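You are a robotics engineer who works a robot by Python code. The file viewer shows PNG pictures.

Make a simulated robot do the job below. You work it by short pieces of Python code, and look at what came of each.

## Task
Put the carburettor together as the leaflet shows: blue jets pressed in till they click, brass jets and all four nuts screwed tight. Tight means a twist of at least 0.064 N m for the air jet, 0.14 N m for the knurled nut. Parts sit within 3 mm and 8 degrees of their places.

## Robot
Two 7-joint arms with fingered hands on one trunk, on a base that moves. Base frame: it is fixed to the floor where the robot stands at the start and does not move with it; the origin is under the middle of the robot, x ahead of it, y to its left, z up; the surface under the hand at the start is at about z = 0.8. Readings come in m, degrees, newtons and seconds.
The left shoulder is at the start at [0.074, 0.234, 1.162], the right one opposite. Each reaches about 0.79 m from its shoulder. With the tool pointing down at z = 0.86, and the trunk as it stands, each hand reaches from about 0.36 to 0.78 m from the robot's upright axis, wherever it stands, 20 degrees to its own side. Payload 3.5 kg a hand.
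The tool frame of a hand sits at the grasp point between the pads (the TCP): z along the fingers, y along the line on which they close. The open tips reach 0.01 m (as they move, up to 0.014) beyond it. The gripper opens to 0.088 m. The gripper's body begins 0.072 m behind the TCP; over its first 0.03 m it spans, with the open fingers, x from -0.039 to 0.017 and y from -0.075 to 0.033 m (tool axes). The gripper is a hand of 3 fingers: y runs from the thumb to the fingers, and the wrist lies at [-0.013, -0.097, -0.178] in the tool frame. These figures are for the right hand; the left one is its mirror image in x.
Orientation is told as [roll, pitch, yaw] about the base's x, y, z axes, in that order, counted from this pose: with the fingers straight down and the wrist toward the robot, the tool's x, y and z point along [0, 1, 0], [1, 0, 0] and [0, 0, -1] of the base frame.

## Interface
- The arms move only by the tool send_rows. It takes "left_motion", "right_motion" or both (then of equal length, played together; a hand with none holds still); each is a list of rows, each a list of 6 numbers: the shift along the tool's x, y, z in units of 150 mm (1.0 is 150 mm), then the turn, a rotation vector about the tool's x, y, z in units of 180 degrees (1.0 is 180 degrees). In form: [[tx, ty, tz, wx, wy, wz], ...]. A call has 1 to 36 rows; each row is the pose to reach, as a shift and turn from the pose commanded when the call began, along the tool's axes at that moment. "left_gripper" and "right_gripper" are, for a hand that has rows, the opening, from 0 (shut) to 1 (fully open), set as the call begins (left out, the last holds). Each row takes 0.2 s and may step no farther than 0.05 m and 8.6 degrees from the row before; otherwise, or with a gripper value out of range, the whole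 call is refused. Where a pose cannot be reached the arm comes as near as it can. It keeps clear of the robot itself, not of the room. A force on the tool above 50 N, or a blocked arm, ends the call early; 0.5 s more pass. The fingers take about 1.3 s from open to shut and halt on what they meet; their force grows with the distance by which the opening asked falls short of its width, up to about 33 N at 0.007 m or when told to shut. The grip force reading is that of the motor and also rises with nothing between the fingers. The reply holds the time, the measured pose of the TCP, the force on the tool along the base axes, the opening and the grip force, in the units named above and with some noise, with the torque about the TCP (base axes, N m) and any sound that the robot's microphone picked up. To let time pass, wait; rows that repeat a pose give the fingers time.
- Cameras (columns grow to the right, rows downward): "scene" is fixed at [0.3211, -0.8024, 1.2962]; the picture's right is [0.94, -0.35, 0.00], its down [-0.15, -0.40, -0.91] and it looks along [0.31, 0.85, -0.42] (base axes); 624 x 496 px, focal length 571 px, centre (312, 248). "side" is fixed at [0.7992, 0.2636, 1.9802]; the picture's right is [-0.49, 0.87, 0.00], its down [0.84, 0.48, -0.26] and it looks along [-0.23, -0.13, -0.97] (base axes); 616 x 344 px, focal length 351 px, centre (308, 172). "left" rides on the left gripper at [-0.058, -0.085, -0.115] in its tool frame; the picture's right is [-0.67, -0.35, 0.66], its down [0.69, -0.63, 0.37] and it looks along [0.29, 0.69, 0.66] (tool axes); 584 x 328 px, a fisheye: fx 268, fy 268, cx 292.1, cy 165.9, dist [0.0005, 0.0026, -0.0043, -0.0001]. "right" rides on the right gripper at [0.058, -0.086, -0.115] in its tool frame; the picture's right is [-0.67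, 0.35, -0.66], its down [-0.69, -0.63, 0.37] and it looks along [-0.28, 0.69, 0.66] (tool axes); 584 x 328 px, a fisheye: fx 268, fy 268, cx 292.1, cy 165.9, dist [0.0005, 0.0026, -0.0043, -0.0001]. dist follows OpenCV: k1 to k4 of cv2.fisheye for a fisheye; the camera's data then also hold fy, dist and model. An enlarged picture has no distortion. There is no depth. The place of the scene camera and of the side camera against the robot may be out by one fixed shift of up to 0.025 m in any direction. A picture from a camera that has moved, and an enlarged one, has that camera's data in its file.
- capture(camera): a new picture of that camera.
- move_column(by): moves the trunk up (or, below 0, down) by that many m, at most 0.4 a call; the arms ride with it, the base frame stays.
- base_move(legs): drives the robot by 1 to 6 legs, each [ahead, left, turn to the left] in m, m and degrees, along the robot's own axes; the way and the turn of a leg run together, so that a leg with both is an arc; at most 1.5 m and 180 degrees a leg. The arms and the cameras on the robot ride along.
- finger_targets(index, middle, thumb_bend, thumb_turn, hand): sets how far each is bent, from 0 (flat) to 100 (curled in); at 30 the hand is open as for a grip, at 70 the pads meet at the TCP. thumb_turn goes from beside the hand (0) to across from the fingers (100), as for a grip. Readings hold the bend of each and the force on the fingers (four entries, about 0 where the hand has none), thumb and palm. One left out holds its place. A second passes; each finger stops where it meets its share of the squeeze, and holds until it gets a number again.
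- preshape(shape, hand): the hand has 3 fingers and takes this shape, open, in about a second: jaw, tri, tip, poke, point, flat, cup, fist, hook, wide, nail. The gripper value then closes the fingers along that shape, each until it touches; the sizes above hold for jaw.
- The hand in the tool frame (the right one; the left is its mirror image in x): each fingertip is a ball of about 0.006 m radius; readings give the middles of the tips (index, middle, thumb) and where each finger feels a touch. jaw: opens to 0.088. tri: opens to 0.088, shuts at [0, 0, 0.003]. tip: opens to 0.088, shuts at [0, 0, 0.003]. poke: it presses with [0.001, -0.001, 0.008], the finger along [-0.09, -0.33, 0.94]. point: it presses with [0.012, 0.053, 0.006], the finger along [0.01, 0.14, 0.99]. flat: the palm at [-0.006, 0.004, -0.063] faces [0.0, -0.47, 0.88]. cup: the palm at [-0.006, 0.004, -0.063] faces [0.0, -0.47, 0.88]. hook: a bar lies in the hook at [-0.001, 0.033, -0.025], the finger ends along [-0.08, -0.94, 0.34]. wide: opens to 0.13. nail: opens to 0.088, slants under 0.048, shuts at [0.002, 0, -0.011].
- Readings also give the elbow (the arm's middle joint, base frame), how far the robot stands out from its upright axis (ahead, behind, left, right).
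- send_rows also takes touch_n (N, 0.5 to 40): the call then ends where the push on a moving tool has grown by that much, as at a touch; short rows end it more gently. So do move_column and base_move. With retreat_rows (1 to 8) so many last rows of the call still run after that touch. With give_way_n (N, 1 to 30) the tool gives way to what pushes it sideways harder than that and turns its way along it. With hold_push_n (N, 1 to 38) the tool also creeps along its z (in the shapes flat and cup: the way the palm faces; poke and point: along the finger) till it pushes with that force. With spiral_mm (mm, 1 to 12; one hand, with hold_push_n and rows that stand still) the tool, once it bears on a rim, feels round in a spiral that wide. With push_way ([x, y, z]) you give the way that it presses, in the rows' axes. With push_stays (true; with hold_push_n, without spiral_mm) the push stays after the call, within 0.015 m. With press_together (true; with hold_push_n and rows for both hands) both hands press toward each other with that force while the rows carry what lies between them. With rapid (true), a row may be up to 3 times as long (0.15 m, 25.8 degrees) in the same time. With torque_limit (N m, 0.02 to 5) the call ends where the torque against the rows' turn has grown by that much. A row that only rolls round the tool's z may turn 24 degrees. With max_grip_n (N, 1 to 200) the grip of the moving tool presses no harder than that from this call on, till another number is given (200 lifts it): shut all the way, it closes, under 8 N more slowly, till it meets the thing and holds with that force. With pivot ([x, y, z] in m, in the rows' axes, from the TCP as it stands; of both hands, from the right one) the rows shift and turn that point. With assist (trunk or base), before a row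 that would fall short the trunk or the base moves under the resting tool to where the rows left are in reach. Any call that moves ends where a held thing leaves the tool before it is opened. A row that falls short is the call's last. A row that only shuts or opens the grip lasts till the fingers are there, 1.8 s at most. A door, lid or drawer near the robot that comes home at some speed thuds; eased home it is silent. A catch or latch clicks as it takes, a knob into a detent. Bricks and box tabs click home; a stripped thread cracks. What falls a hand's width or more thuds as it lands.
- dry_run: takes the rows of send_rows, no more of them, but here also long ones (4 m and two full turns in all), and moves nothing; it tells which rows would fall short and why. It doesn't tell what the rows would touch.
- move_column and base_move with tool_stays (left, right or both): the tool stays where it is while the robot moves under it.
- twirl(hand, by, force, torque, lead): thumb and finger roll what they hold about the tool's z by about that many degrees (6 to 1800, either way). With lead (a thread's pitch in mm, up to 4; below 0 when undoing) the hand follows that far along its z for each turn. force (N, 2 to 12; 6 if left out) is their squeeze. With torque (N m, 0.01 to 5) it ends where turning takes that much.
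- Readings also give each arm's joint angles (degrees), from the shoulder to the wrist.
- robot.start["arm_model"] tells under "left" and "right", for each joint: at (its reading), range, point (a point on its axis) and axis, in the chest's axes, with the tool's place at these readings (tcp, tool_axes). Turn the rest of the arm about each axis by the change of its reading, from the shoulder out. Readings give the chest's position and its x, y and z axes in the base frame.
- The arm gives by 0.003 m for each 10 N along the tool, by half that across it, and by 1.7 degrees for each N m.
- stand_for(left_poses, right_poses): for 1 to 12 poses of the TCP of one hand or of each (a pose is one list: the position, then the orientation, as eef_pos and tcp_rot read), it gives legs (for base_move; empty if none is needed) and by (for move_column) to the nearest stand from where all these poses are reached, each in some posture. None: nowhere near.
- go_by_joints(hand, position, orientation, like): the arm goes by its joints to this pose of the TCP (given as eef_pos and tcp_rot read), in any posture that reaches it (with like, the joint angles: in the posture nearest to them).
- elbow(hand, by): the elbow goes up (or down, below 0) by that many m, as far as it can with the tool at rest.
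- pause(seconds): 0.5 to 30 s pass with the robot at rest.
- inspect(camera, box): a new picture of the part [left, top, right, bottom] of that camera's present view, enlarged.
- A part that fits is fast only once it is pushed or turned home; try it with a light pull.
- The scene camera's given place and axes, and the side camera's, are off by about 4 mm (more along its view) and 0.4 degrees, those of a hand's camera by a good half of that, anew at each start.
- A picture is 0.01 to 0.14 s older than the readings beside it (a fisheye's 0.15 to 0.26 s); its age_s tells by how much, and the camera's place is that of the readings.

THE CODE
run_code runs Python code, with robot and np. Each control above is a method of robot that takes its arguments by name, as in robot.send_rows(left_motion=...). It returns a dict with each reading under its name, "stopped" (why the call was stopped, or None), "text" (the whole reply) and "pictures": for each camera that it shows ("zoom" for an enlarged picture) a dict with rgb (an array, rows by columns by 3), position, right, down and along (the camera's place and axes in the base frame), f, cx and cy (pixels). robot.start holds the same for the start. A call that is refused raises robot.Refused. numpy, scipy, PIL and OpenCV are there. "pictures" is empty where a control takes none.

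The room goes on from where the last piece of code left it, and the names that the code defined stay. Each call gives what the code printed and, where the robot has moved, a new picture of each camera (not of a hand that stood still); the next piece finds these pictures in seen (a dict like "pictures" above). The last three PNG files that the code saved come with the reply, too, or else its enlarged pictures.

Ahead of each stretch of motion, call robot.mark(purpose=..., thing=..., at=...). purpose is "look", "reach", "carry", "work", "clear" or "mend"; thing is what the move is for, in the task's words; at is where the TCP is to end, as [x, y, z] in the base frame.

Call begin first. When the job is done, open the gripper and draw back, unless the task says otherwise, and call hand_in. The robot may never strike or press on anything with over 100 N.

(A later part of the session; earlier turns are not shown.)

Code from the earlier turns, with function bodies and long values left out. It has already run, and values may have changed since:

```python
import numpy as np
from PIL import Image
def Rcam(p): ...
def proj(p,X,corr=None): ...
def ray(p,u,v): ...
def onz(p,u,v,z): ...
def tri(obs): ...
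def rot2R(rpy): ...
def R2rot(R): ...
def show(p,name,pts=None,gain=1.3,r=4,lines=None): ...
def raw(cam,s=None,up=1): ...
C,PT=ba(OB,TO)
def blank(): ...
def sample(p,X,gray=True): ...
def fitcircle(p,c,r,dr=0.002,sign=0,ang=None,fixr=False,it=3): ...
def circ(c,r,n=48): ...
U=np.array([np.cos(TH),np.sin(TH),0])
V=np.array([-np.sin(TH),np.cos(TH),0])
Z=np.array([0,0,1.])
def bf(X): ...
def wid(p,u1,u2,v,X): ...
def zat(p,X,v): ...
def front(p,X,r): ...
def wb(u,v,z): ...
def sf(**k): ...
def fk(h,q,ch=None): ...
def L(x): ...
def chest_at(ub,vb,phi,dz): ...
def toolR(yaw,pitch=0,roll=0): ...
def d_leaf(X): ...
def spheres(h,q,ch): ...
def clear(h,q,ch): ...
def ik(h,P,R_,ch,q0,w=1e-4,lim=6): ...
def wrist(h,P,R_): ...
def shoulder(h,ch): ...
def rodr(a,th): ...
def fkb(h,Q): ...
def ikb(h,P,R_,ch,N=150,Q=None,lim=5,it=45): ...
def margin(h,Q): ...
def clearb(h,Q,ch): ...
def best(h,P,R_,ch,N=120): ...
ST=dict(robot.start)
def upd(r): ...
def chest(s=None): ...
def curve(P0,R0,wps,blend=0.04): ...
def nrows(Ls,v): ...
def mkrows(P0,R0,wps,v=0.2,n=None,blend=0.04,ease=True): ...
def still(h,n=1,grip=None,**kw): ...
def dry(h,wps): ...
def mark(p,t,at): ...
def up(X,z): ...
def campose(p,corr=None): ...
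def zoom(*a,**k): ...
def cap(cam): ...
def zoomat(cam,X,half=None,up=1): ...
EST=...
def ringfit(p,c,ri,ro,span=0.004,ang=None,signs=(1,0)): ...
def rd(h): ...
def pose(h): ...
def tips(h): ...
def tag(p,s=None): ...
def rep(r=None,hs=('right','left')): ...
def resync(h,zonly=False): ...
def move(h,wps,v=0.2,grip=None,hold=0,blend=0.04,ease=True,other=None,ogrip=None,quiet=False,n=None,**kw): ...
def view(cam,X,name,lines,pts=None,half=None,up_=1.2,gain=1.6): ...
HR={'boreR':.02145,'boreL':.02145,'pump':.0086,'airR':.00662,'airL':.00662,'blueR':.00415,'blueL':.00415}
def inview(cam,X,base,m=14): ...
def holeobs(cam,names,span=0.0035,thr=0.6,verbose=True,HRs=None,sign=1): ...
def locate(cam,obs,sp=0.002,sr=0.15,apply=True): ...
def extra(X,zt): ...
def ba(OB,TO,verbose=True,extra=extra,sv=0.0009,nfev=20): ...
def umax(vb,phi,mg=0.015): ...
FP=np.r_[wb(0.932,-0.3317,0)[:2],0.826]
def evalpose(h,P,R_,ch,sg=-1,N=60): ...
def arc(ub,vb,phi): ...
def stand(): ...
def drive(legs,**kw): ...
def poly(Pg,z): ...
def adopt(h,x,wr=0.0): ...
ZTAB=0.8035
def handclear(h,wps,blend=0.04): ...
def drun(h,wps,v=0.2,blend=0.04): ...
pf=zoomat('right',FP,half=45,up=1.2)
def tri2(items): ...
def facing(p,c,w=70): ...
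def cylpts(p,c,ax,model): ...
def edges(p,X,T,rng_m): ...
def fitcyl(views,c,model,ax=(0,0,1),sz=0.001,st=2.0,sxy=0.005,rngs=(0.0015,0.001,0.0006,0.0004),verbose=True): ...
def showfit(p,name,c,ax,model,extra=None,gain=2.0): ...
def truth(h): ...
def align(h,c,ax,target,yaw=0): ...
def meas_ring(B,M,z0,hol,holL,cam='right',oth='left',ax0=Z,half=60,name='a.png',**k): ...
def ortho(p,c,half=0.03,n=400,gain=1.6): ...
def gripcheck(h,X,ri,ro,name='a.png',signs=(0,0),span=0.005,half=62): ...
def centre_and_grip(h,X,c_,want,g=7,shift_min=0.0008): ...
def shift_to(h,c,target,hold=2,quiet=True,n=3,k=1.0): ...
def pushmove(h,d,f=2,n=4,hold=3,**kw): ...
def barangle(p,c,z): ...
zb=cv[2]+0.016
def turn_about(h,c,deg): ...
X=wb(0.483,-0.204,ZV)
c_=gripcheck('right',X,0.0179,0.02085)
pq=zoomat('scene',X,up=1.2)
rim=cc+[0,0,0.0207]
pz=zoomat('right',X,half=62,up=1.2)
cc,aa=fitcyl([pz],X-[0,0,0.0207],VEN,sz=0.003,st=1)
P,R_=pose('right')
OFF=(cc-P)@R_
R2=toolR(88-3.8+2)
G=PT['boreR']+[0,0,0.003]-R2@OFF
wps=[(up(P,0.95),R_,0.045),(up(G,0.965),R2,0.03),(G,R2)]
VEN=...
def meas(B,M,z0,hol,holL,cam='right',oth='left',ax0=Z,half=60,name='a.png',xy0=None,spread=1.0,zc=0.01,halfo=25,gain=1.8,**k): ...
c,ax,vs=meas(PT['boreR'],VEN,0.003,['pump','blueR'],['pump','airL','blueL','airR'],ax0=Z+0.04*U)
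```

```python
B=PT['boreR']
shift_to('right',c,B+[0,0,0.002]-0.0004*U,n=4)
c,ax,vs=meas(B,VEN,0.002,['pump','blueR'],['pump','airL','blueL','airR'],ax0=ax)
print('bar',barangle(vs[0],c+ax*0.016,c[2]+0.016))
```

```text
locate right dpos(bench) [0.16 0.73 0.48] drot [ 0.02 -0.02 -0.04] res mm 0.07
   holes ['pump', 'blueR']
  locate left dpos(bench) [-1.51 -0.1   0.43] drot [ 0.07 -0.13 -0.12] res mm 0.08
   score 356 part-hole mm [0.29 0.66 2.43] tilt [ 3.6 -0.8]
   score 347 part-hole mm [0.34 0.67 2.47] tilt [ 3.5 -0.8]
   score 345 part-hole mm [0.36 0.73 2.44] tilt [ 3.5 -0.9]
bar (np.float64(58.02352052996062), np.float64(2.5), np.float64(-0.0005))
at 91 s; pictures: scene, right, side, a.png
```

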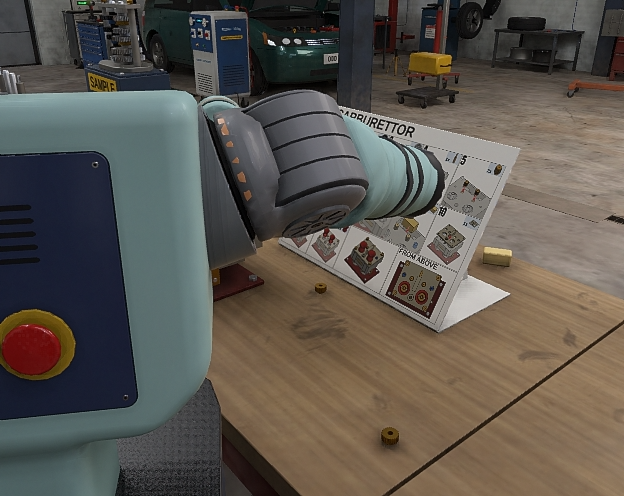

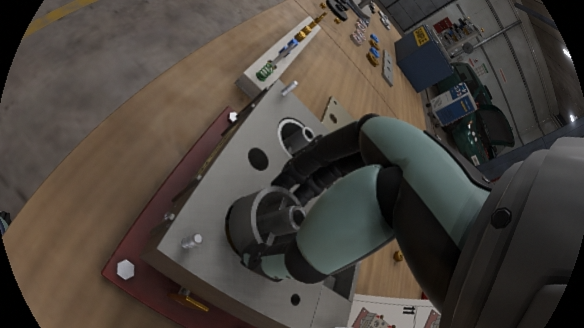

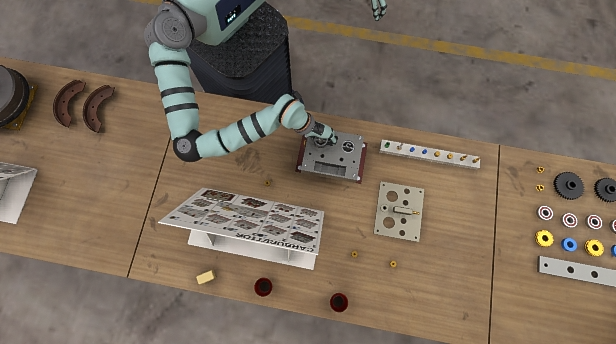

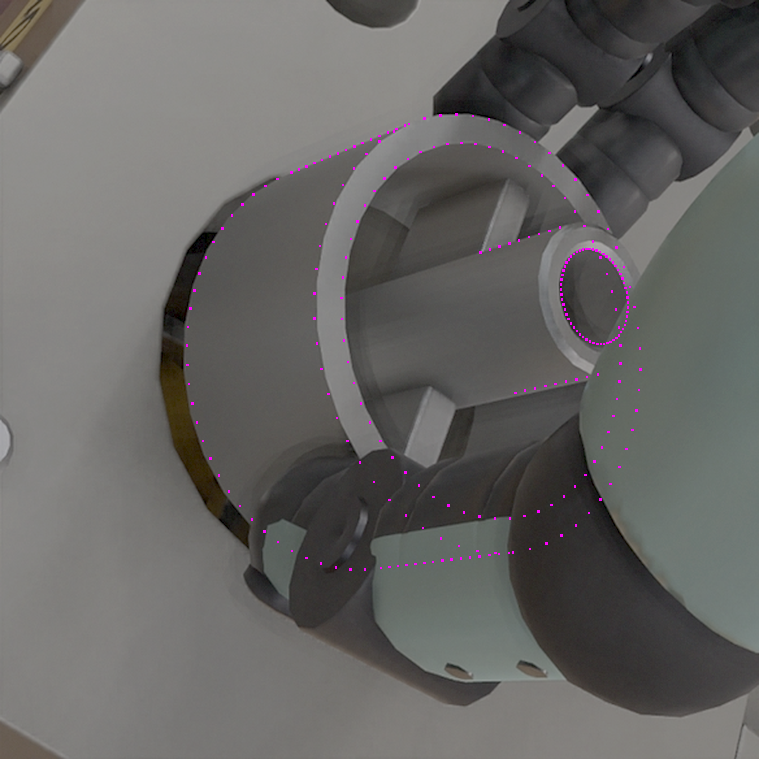

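```python
EST['right']=(truth('right'),pose('right')[1]); P,R_=pose('right')
d=-0.0003*U-0.0002*V
r=move('right',[(P+d+[0,0,-0.001],R_,0.0005),(P+d+[0,0,-0.0098],R_)],v=0.012,touch_n=2.5,hold=1)
if r['stopped']:
    c,ax,vs=meas(B,VEN,-0.0003,['pump','blueR'],['pump','airL','blueL','airR'],ax0=ax)
    s_=zoomat('side',B,half=26,up=1.2); show(s_,'c.png',gain=1.4); show(vs[1],'b.png',gain=1.8)
else: h1=view('right',B,'a.png',[],half=60,gain=1.8)
```

```text
STOPPED: stopped in row 5 (right hand): the force on the tool changed by as much as was asked; the commanded pose now lies on the row's line, as far along as the tool got
  > right_touch: [[0.0042, 0.0179, 0.0031], [-0.0085, 0.019, 0.0029], [-0.0004, -0.0207, 0.0034]]
  > stopped in row 5 (right hand): the force on the tool changed by as much as was asked; the commanded pose now lies on the row's line, as far along as the tool got
R t=92.8 est [ 0.4469 -0.0539  0.9182] rd-est [-0.2  1.2  0. ] [ 0.1 -0.2 -0. ] F [2.3, -0.2, 0.2] M [0.0, -0.04, -0.02] open 0.034 gf 6.3 ff [3.4, 2.5, 0.0, 0.0, 5.9, 0.0] q [ 60  51 -48 110  75 -84  63] elz 1.05
  locate right dpos(bench) [-0.53  0.32  0.82] drot [ 0.02 -0.02 -0.03] res mm 0.07
   holes ['pump', 'blueR']
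  locate left dpos(bench) [-1.35 -0.22  0.35] drot [ 0.06 -0.11 -0.12] res mm 0.09
   score 305 part-hole mm [-0.81  0.82 -1.14] tilt [ 6.  -1.1]
   score 298 part-hole mm [-0.8   0.79 -1.11] tilt [ 6. -1.]
   score 296 part-hole mm [-0.77  0.73 -1.02] tilt [ 5.9 -0.9]
at 93 s; pictures: scene, right, side, a.png, c.png, b.png
```

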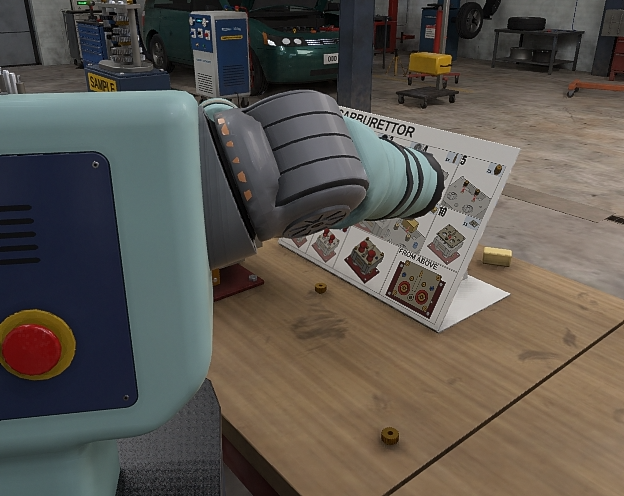

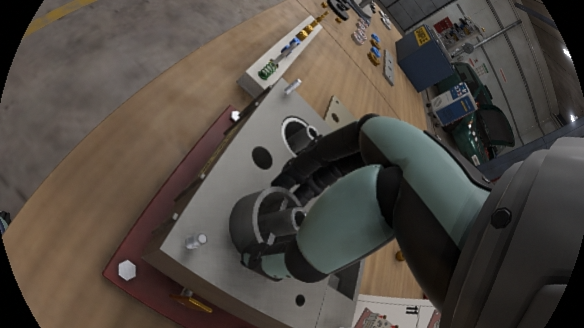

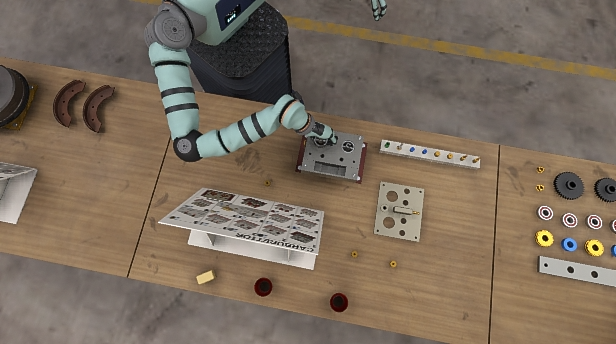

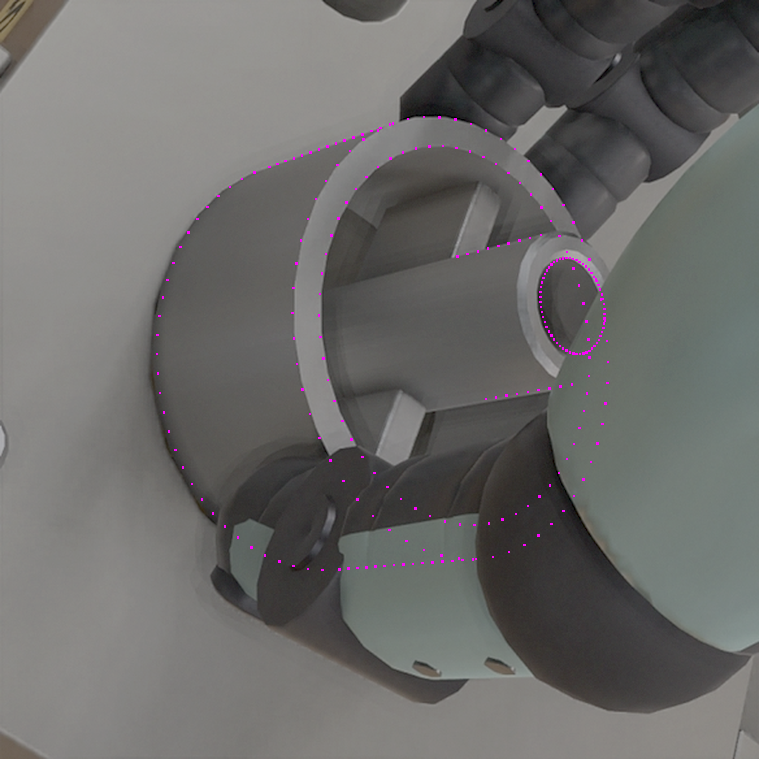

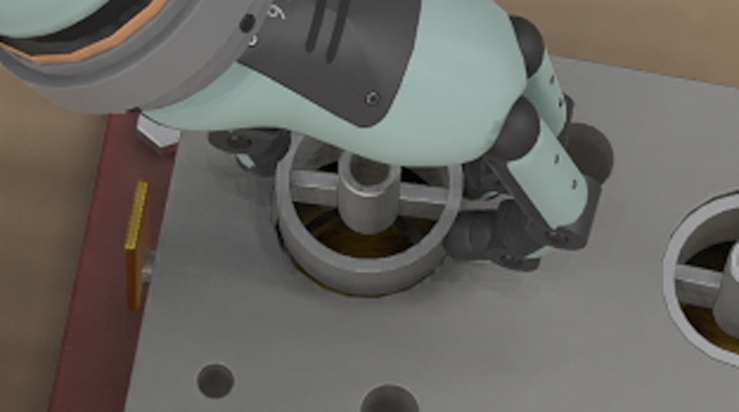

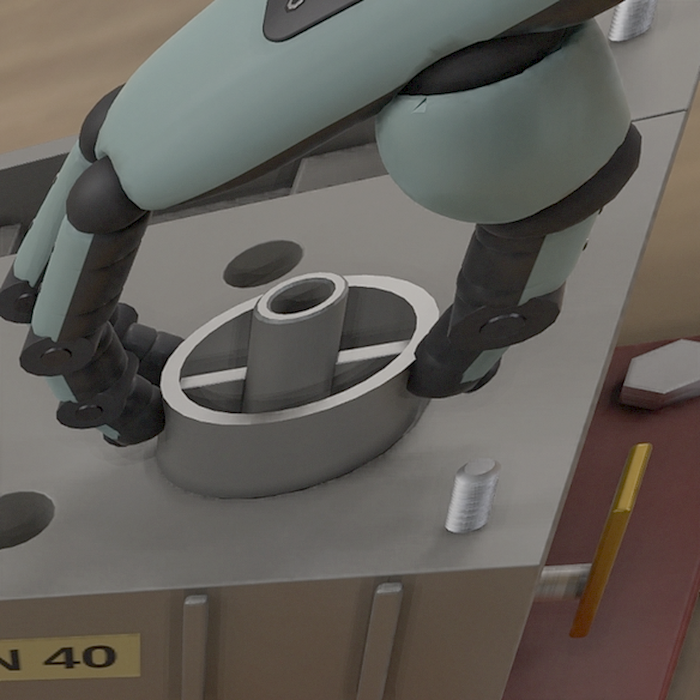

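```python
axh=Z+(ax-Z)*0.75; axh/=np.linalg.norm(axh)
Pa,Ra=align('right',c,axh,up(B+0.0002*U+0.0001*V,c[2]))
P,R_=pose('right'); z0=ST['right_eef_pos'][2]
rows=mkrows(P,R_,[(Pa,Ra)],n=4); rows+=[rows[-1]]*4
r=upd(robot.send_rows(right_motion=rows,hold_push_n=2)); EST['right']=(up(Pa,ST['right_eef_pos'][2]+0.001),Ra); rep(r,('right',)); print(bf(r['right_mean force']),ST['right_eef_pos'][2]-z0)
c,ax,vs=meas(B,VEN,-0.003,['pump','blueR'],['pump','airL','blueL','airR'],sz=0.003)
```

```text
> right_mean force: [1.29, 0.53, 1.1]
  > right_touch: [[0.0035, 0.0186, 0.0029], [-0.0079, 0.0186, 0.0025], [0.0001, -0.0209, 0.0029]]
R t=94.6 est [ 0.4459 -0.054   0.9174] rd-est [ 1.   3.2 -1. ] [ 0.2  0.  -0.1] F [1.1, 0.3, 0.5] M [-0.02, 0.02, -0.01] open 0.0351 gf 6.9 ff [3.4, 3.0, 0.0, 0.0, 6.4, 0.1] q [ 61  50 -50 110  73 -88  65] elz 1.06
[1.3923 0.0805 1.1   ] -0.0018000000000000238
  locate right dpos(bench) [0.51 0.28 1.27] drot [-0.  0.  0.] res mm 0.01
   holes ['pump', 'blueR']
  locate left dpos(bench) [-1.32 -0.35  0.45] drot [ 0.05 -0.11 -0.12] res mm 0.08
   score 324 part-hole mm [-0.46  0.57 -1.4 ] tilt [ 5.5 -1.1]
   score 243 part-hole mm [-0.32  0.41 -1.11] tilt [ 1.  -1.7]
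   score 236 part-hole mm [-0.51  0.17 -0.87] tilt [ 0.9 -0.4]
at 95 s; pictures: scene, right, side, a.png
```

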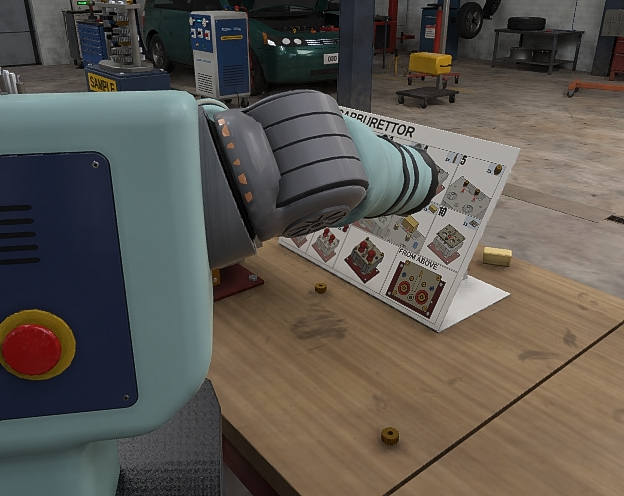

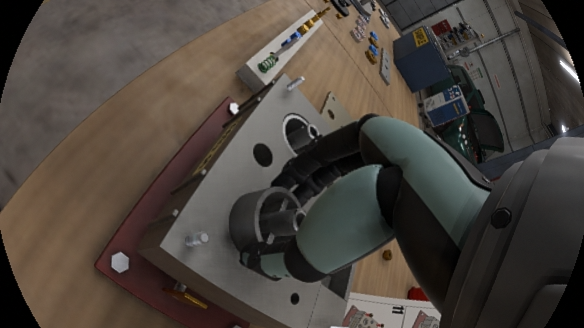

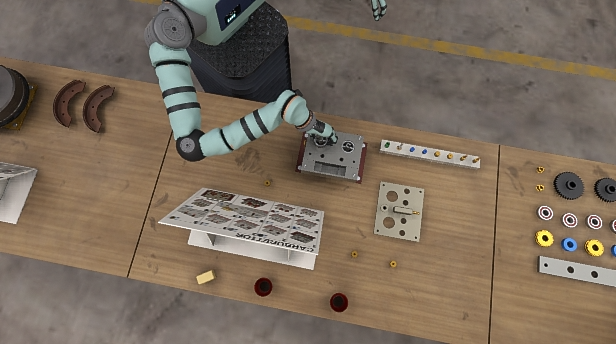

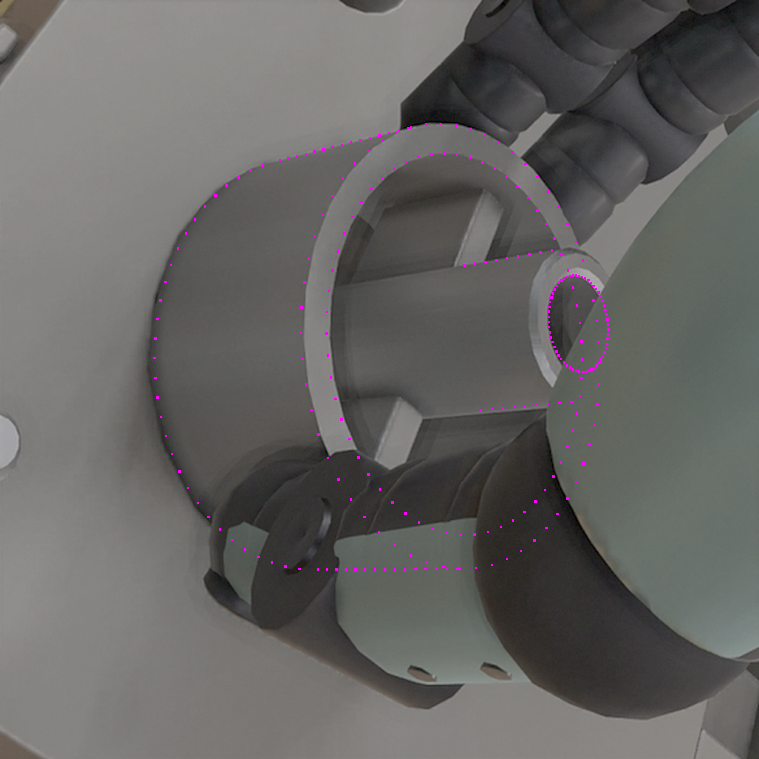

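```python
EST['right']=(truth('right'),pose('right')[1])
r=pushmove('right',0.0011*U-0.0004*V,2,n=3,hold=4)
c,ax,vs=meas(B,VEN,-0.003,['pump','blueR'],['pump','airL','blueL','airR'],sz=0.003,ax0=Z+0.06*U)
```

```text
> right_mean force: [1.02, 0.03, -0.1]
  > right_touch: [[0.0039, 0.0178, 0.0027], [-0.0074, 0.0187, 0.0029], [0.0011, -0.0213, 0.0025]]
R t=96.2 est [ 0.4475 -0.0542  0.9178] rd-est [ 0.2  0.3 -2.3] [ 0.2  0.  -0.1] F [-0.9, -0.5, -0.6] M [-0.01, 0.01, -0.04] open 0.0348 gf 7.3 ff [3.0, 3.3, 0.0, 0.0, 6.0, 0.1] q [ 61  50 -50 110  73 -88  65] elz 1.06
   mean force bench [ 0.97 -0.3  -0.1 ]
  locate right dpos(bench) [-0.32 -0.16  0.19] drot [-0.    0.    0.01] res mm 0.01
   holes ['pump', 'blueR']
  locate left dpos(bench) [-1.46 -0.25  0.46] drot [ 0.05 -0.11 -0.12] res mm 0.09
   score 328 part-hole mm [-0.3   0.21 -2.03] tilt [ 6.3 -0.8]
   score 240 part-hole mm [-0.18  0.12 -1.81] tilt [ 3.2 -0.9]
   score 235 part-hole mm [-0.1   0.09 -1.68] tilt [ 1.6 -0.9]
at 96 s; pictures: scene, side, a.png
```

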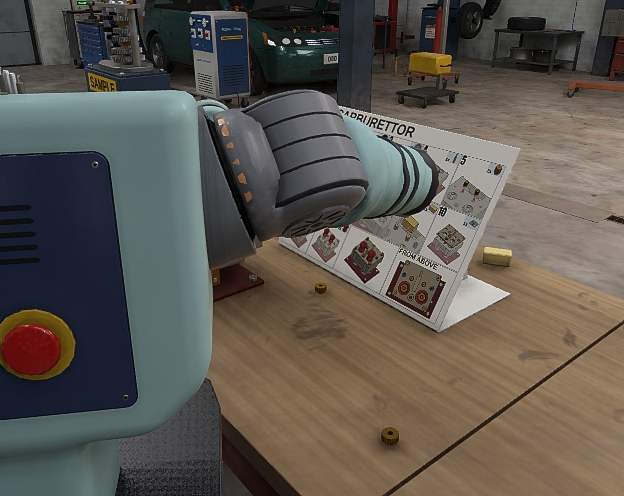

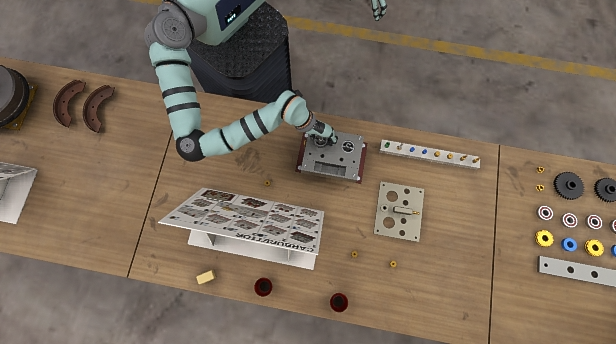

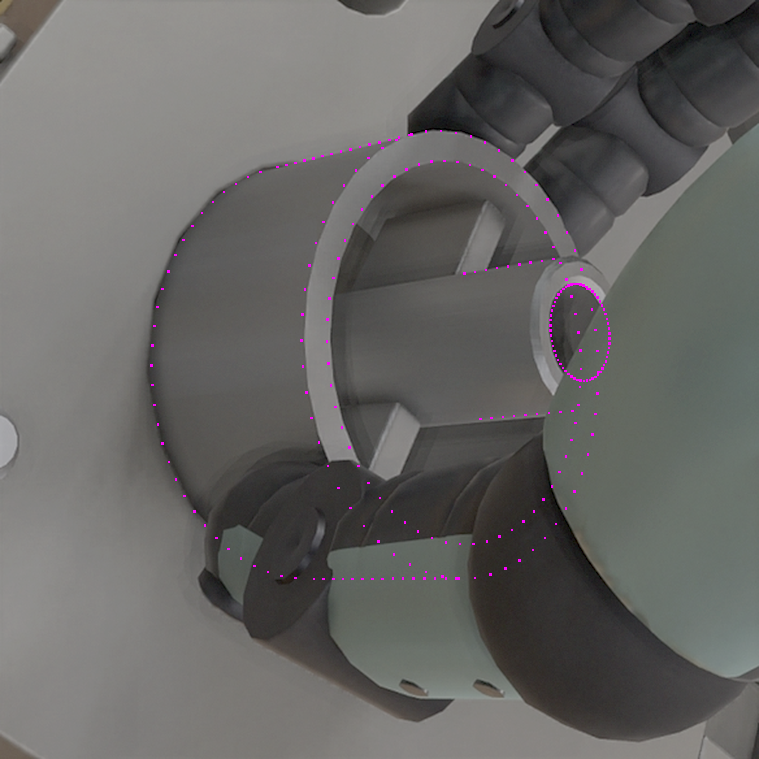

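```python
EST['right']=(truth('right'),pose('right')[1])
r=pushmove('right',0.0003*U-0.0001*V,3,n=2,hold=5)
c,ax,vs=meas(B,VEN,-0.004,['pump','blueR'],['pump','airL','blueL','airR'],sz=0.004,ax0=Z+0.08*U)
```

```text
> right_mean force: [-1.7, 0.1, 0.1]
  > right_touch: [[0.0058, 0.0189, 0.0042], [-0.0086, 0.0185, 0.0032], [-0.0008, -0.0216, 0.0026]]
R t=97.7 est [ 0.4475 -0.0544  0.9131] rd-est [-1.1  1.6 -2.5] [ 0.1 -0.2 -0.1] F [-2.7, 0.5, 1.5] M [0.04, 0.0, -0.01] open 0.0343 gf 7.5 ff [4.6, 3.4, 0.0, 0.0, 6.0, 0.1] q [ 61  50 -50 110  72 -88  65] elz 1.05
   mean force bench [-1.57  0.65  0.1 ]
  locate right dpos(bench) [-0.68 -0.1  -0.44] drot [-0.  0.  0.] res mm 0.0
   holes ['pump', 'blueR']
  locate left dpos(bench) [-2.   -0.02  0.49] drot [ 0.05 -0.12 -0.13] res mm 0.09
   score 184 part-hole mm [-0.26 -0.93 -6.18] tilt [6.5 0.9]
   score 177 part-hole mm [-0.71  0.04 -5.88] tilt [ 5.8 -0.5]
   score 169 part-hole mm [-0.59  0.35 -5.83] tilt [ 6.4 -1.2]
at 98 s; pictures: scene, right, side, a.png
```

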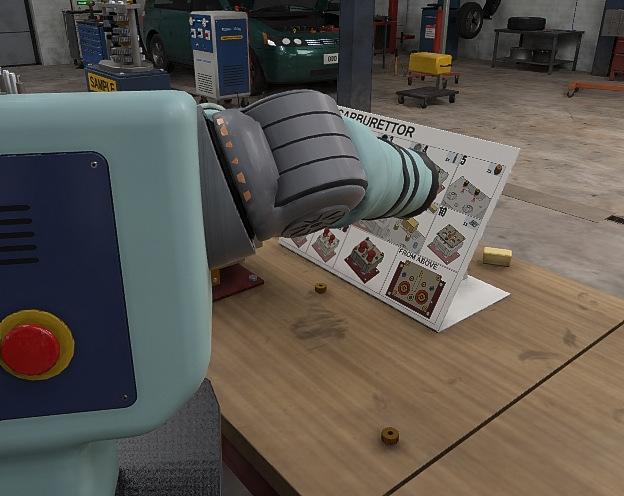

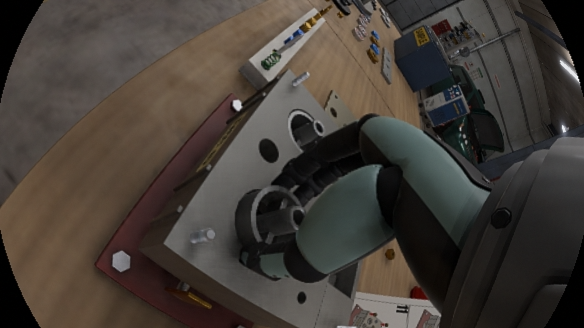

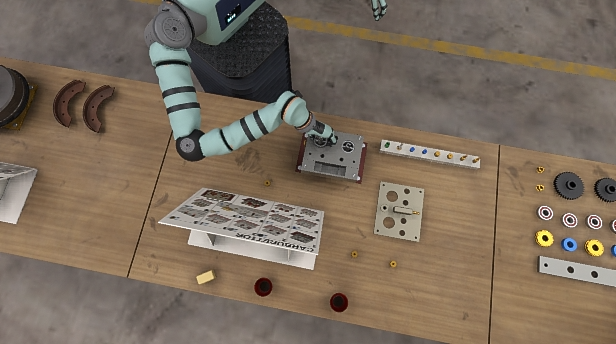

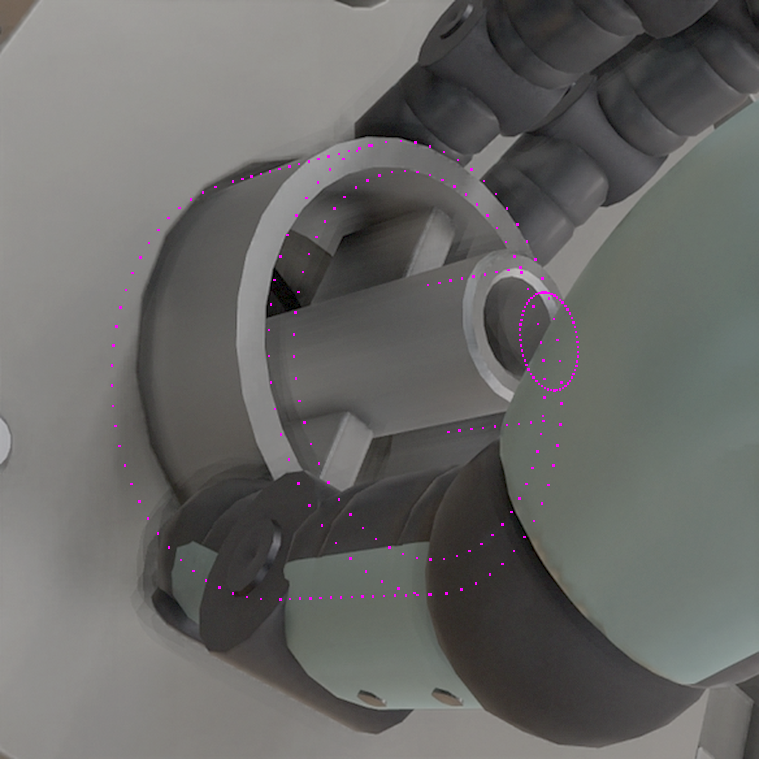

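```python
EST['right']=(truth('right'),pose('right')[1]); P,R_=pose('right')
move('right',[(P-0.0007*U+0.0002*V,R_)],n=2)
mark('clear','grey venturi in the right bore',pose('right')[0]+[0,0,0.05])
still('right',2,grip=0.059)
s_=zoomat('side',B,half=26,up=1.2); h1=zoomat('right',B,half=60,up=1.2)
o=holeobs('right',['pump','blueR'],verbose=False); locate('right',o,sr=0.05)
cv,axv=fitcyl([h1,s_],B+[0,0,-0.0218],[VEN[0],VEN[1],VEN[4],VEN[5]],sz=0.002,st=2); print(bf(cv-B)*1000)
print(barangle(s_,cv,zb),barangle(h1,cv,zb))
Image.fromarray(np.concatenate([ortho(p,up(cv,zb),0.026,400) for p in (s_,h1)],1)).save('a.png')
```

```text
> right_touch: [[0.0053, 0.02, 0.0061], [-0.0085, 0.0181, 0.0036], [-0.0011, -0.0209, 0.0029]]
R t=98.3 est [ 0.4461 -0.0543  0.9126] rd-est [-0.2  1.7 -2. ] [ 0.1 -0.2 -0.1] F [0.1, -0.4, 0.8] M [0.06, 0.0, -0.01] open 0.034 gf 7.2 ff [5.1, 3.1, 0.0, 0.1, 6.1, 0.0] q [ 61  50 -50 110  72 -88  65] elz 1.05
  > right_mean force: [-0.44, -0.25, 1.28]
  > right_touch: [[0.0088, 0.0386, 0.0084], -, -]
R t=100.8 est [ 0.4461 -0.0543  0.9126] rd-est [ 0.9  1.2 -2.6] [ 0.2 -0.1 -0.1] F [-0.4, 0.3, 1.4] M [0.04, 0.04, 0.0] open 0.0591 gf 0.1 ff [1.2, 0.1, 0.1, 0.0, 0.0, 0.0] q [ 60  50 -50 110  72 -87  65] elz 1.05
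  locate right dpos(bench) [ 0.95 -0.14 -0.84] drot [-0.    0.01  0.01] res mm 0.02
  fit [ 0.4492 -0.0544  0.8797] tilt(u,v) deg [-0.2 -0.5] inliers 326 / 396
[  0.181    0.0059 -21.912 ]
(np.float64(73.76406698266611), np.float64(1.5000000000000002), np.float64(0.0002500000000000002)) (np.float64(81.75384872793734), np.float64(2.5), np.float64(-0.0002500000000000002))
at 101 s; pictures: scene, right, side, a.png
```

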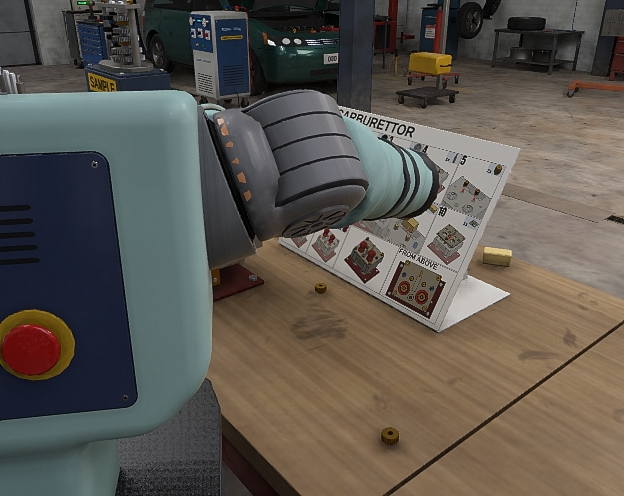

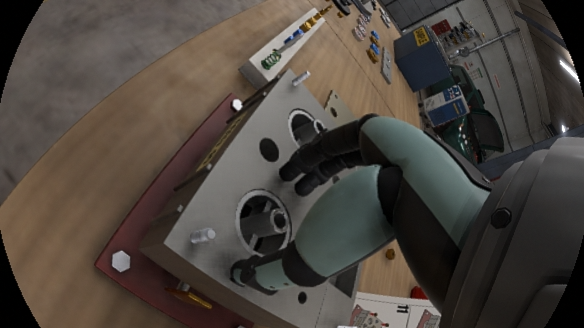

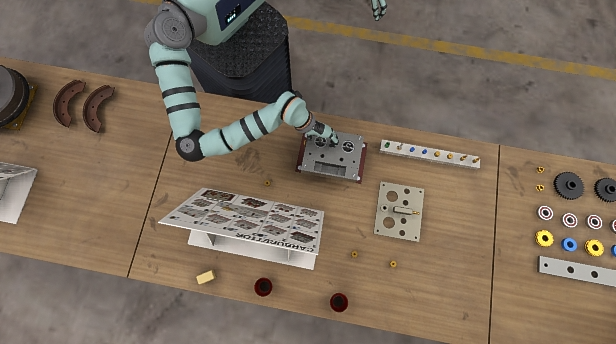

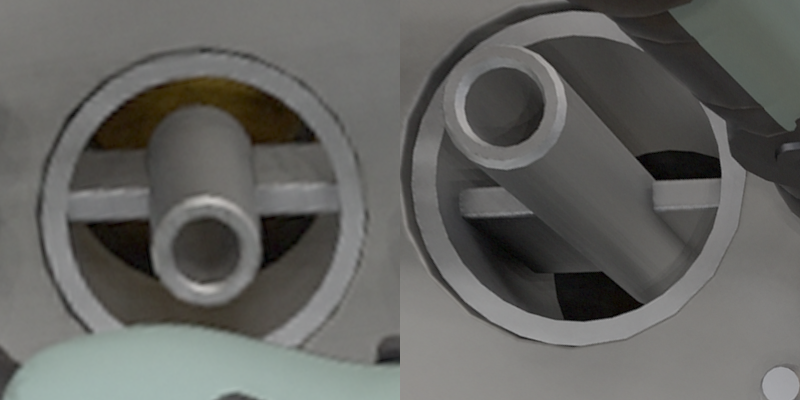

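```python
sd_=stand(); print(sd_, ST['chest position'], ST['trunk travel left (down, up)'])
pz_=zoomat('side',FP,up=1.5)
# float outline at mid rounding height
fl=[onz(pz_,*uv,0.827) for uv in [(372,247),(507,190),(532,268),(396,322)]]
Image.fromarray(np.concatenate([ortho(pz_,wb(0.932,-0.3317,0.8285),0.04,400),ortho(zoomat('scene',FP),wb(0.932,-0.3317,0.8285),0.04,400),ortho(pf,wb(0.932,-0.3317,0.8285),0.04,400)],1)).save('a.png')
for dz in (-0.12,-0.16):
  ch=chest_at(*sd_,dz); sh=shoulder('right',ch); print(dz,bf(sh))
  for yaw,pi,ro in [(32.6,5,28),(32.6,10,30),(25,5,28),(25,0,30),(22,5,30),(25,8,30)]:
    R_=toolR(yaw,pi,ro); W=wrist('right',FP,R_); dd=np.linalg.norm(W-sh)
    Q=ikb('right',FP,R_,ch,150)
    if not len(Q): print('   ',yaw,pi,ro,round(dd,3),'none'); continue
    dl,dt,el=clearb('right',Q,ch); k=(el[:,2]>sh[2]-0.06)&(el@V<-0.52)
    print('   ',yaw,pi,ro,bf(W).round(3),round(dd,3),'elbow',Q[:,3].mean().round(0),'lf (elbow out/up)',dl[k].min().round(3) if k.any() else None,dl.max().round(3))
```

```text
[ 0.0743 -0.453  59.7731] [0.2189, -0.3874, 1.1474] [-0.225, 0.229]
-0.12 [ 0.315  -0.503   1.0431]
    32.6 5 28 [ 0.891 -0.471  0.968] 0.581 elbow 33.0 lf (elbow out/up) 0.025 0.036
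    32.6 10 30 [ 0.884 -0.481  0.955] 0.576 elbow 38.0 lf (elbow out/up) 0.032 0.049
    25 5 28 [ 0.873 -0.464  0.968] 0.564 elbow 47.0 lf (elbow out/up) 0.015 0.037
    25 0 30 [ 0.886 -0.464  0.974] 0.577 elbow 37.0 lf (elbow out/up) 0.019 0.032
    22 5 30 [ 0.868 -0.466  0.965] 0.56 elbow 49.0 lf (elbow out/up) 0.017 0.04
    25 8 30 [ 0.869 -0.472  0.959] 0.561 elbow 49.0 lf (elbow out/up) 0.022 0.045
-0.16 [ 0.315  -0.503   1.0031]
    32.6 5 28 [ 0.891 -0.471  0.968] 0.578 elbow 36.0 lf (elbow out/up) 0.026 0.04
    32.6 10 30 [ 0.884 -0.481  0.955] 0.571 elbow 41.0 lf (elbow out/up) 0.032 0.052
    25 5 28 [ 0.873 -0.464  0.968] 0.56 elbow 49.0 lf (elbow out/up) 0.019 0.04
    25 0 30 [ 0.886 -0.464  0.974] 0.574 elbow 39.0 lf (elbow out/up) 0.019 0.035
    22 5 30 [ 0.868 -0.466  0.965] 0.556 elbow 51.0 lf (elbow out/up) 0.021 0.042
    25 8 30 [ 0.869 -0.472  0.959] 0.556 elbow 51.0 lf (elbow out/up) 0.026 0.048
at 101 s; pictures: a.png
```

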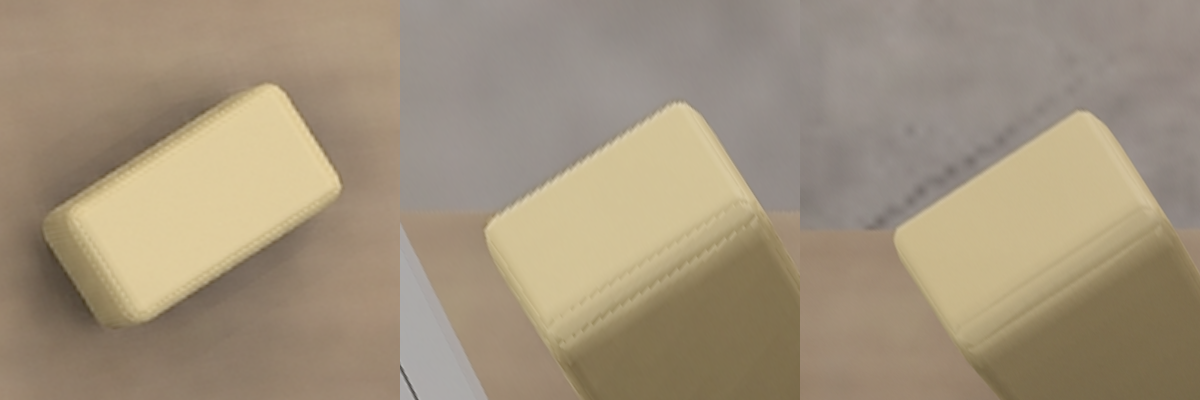

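```python
EST['right']=(truth('right'),pose('right')[1]); P,R_=pose('right')
FP=wb(0.932,-0.3327,0.827); RF=toolR(27,6,30)
W1=wb(0.80,-0.575,0.975)
wps=[(P+[0,0,0.05],R_,0.03),(wb(0.575,-0.25,0.95),toolR(75),0.09),(wb(0.65,-0.56,0.92),toolR(50,0,10),0.09),(W1,toolR(35,6,25))]
drun('right',wps)
mark('reach','float behind the leaflet (for step 9)',FP)
move('right',wps,v=0.22)
r=upd(robot.preshape(shape='tip',hand='right')); rep(r,('right',)); print(ST['right_fingertips'],ST['right_bend'],bf(ST['right_elbow']))
```

```text
21 rows: every row is in reach
leaflet clearance 0.055 at [ 0.629 -0.473  0.928] part 0 wrist-shoulder 0.279 0.493
R t=105.1 est [ 0.8   -0.575  0.975] rd-est [ 0.8  1.1 -1. ] [ 0.1 -0.2 -0. ] F [-0.4, -0.1, 0.2] M [-0.01, -0.01, 0.04] open 0.0596 gf 0.1 ff [0.0, 0.0, 0.1, 0.1, 0.0, 0.1] q [ 26 126 -92  81  30  61  80] elz 1.29
R t=106.0 est [ 0.8   -0.575  0.975] rd-est [ 0.9  1.2 -0.9] [ 0.1 -0.1  0.1] F [-0.8, -0.8, -0.5] M [0.02, 0.02, -0.01] open 0.0812 gf 0.0 ff [0.0, 0.1, 0.1, 0.1, 0.1, 0.1] q [ 26 126 -92  81  30  61  80] elz 1.3
[[-0.0001, 0.0482, 0.0022], [-0.0062, -0.0026, -0.0386], [-0.0003, -0.0509, 0.0013]] [31.0, 92.0, 34.0, 98.0] [ 0.5345 -0.6592  1.2973]
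at 106 s; pictures: scene, right, side
```

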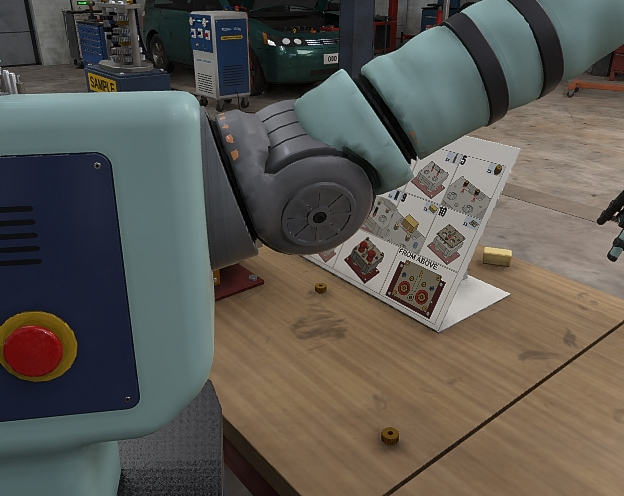

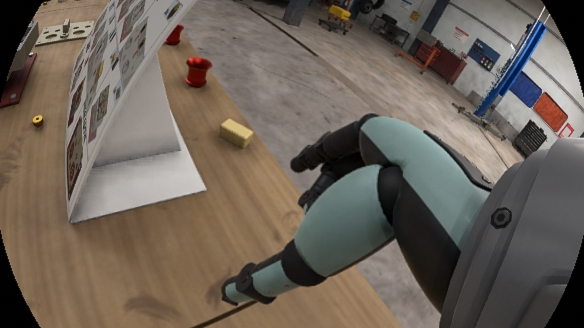

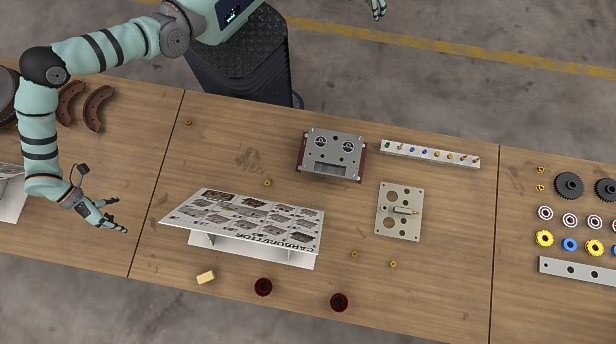

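```python
ptr=zoomat('right',wb(0.924,-0.144,0.83),half=26,up=1.3); show(ptr,'a.png',gain=1.5)
print('neighbour leaflet',bf(onz(cap('side'),37,169,0.81)),bf(onz(cap('side'),18,222,0.81)))
def column(by):
    z0=ST['chest position'][2]; t0=ST['trunk travel left (down, up)'][0]
    r=upd(robot.move_column(by=by))
    dz=t0-ST['trunk travel left (down, up)'][0]
    for h in EST: EST[h]=(EST[h][0]+[0,0,dz],EST[h][1])
    rep(r); print('dz',dz,ST['chest position'],ST['chest axes'][0],ST['trunk travel left (down, up)'])
column(-0.11)
GF=up(FP,0.8215)-RF@[0,0,0.003]      # the tips' middle 5.5 mm under the float's top
wps=[(wb(0.89,-0.47,0.868),RF,0.06),(GF+[0,0,0.028],RF)]
drun('right',wps+[(GF,RF)])
```

```text
neighbour leaflet [ 0.6942 -0.9979  0.81  ] [ 0.8775 -0.9907  0.81  ]
R t=110.4 est [ 0.8   -0.575  0.865] rd-est [ 1.  -1.  -1.3] [ 0.  -0.1  0.1] F [0.4, 1.1, -0.5] M [0.01, 0.01, 0.01] open 0.0812 gf 0.1 ff [0.0, 0.0, 0.0, 0.0, 0.1, 0.1] q [ 14 130 -94  82  41  80  64] elz 1.18
L t=110.4 est [0.1281 0.0017 1.0358] rd-est [-2.3 -1.1  2.1] [0.1 0.1 0.2] F [0.6, -0.3, -0.3] M [0.04, 0.0, 0.0] open 0.0875 gf 0.0 ff [0.1, 0.0, 0.1, 0.0, 0.1, 0.1] q [ 123   88  -61  138  132 -112  116] elz 1.16
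dz -0.11 [0.2309, -0.3426, 1.0276] [0.1836, 0.9362, -0.2996] [-0.115, 0.339]
10 rows: every row is in reach
leaflet clearance 0.044 at [ 0.914 -0.392  0.859] part 9 wrist-shoulder 0.487 0.545
at 110 s; pictures: scene, right, left, side, a.png
```

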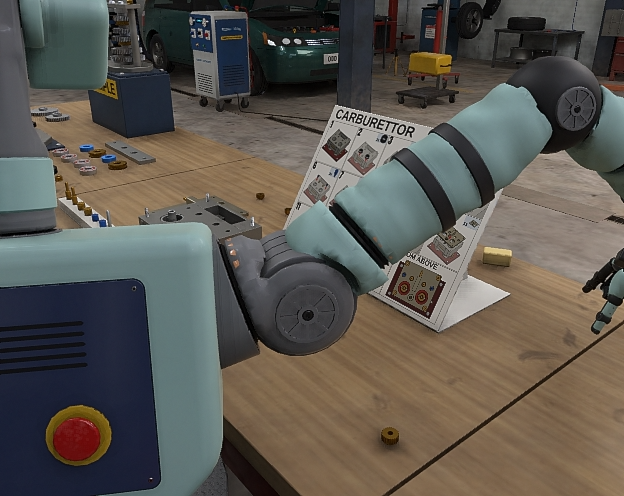

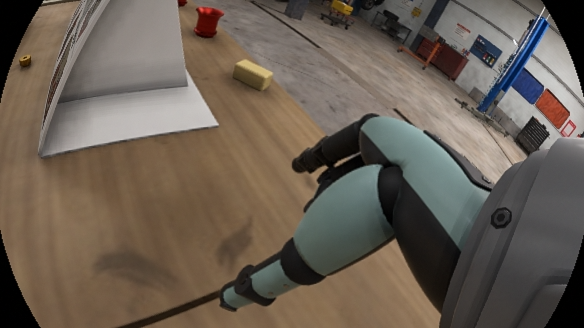

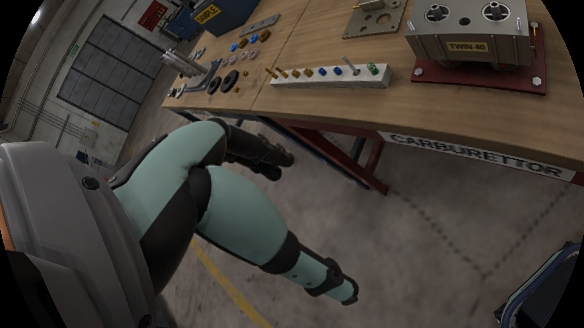

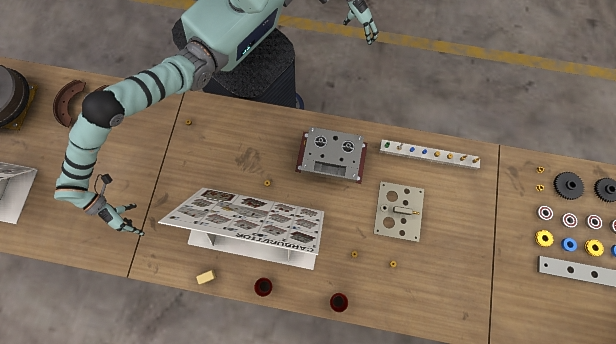

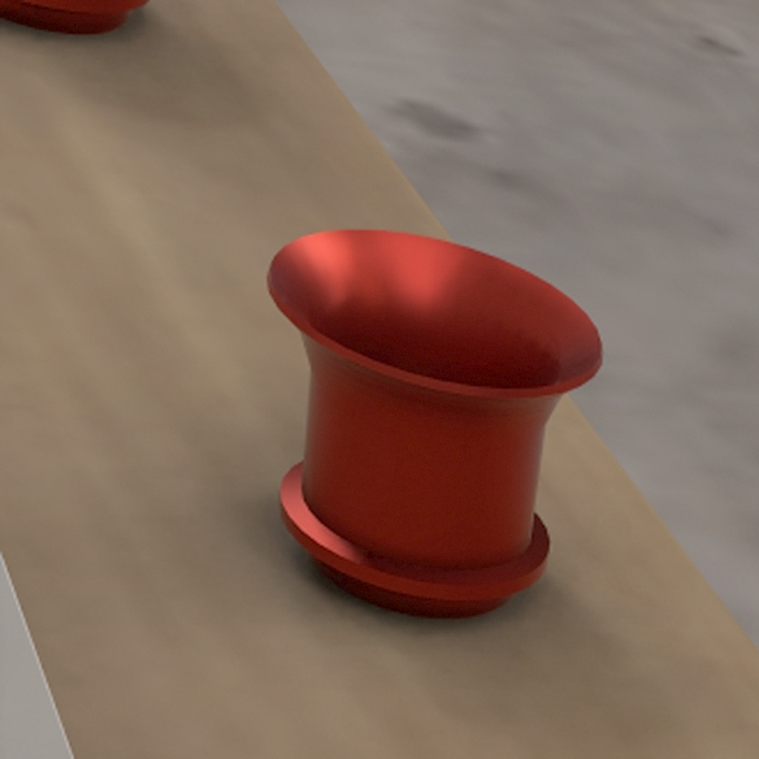

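```python
move('right',wps,v=0.15,grip=0.046,hold=2)
print(bf(ST['right_elbow']),ST['right_fingertips'],clear('right',np.array(ST['right_joint angles']),chest()))
def box(c,ang,Lx,Wy,z0,z1):
    d=np.cos(np.radians(ang))*U+np.sin(np.radians(ang))*V; n=np.cross(Z,d); k=[(1,1),(1,-1),(-1,-1),(-1,1),(1,1)]
    a=[up(c+d*i*Lx/2+n*j*Wy/2,z1) for i,j in k]; b=[up(x,z0) for x in a]
    return [a,b]+[[a[i],b[i]] for i in range(4)]
ln=box(FP,122.6,0.051,0.028,ZTAB,0.827)
h1=view('right',FP,'a.png',ln,tips('right'),half=60,up_=1.3)
h2=view('scene',FP+[0,0,0.01],'b.png',ln,tips('right'),up_=1.3)
h3=view('side',FP,'c.png',ln,tips('right'),half=35,up_=1.3)
```

```text
> right_mean force: [0.16, 0.0, -0.04]
R t=116.0 est [ 0.9324 -0.3342  0.8521] rd-est [ 0.3  0.9 -0.6] [ 0.1  0.1 -0. ] F [1.1, 0.3, -0.2] M [0.0, 0.0, -0.03] open 0.0459 gf 0.1 ff [0.0, 0.1, 0.0, 0.0, 0.0, 0.0] q [ 24 102 -34  58 -30  40 150] elz 1.06
[ 0.6178 -0.5787  1.0626] [[0.0006, 0.0289, 0.0047], [-0.0067, -0.0031, -0.0384], [0.0003, -0.0292, 0.0025]] (np.float64(0.039764356146903254), np.float64(0.06244432986589854))
at 116 s; pictures: scene, right, side, a.png, b.png, c.png
```

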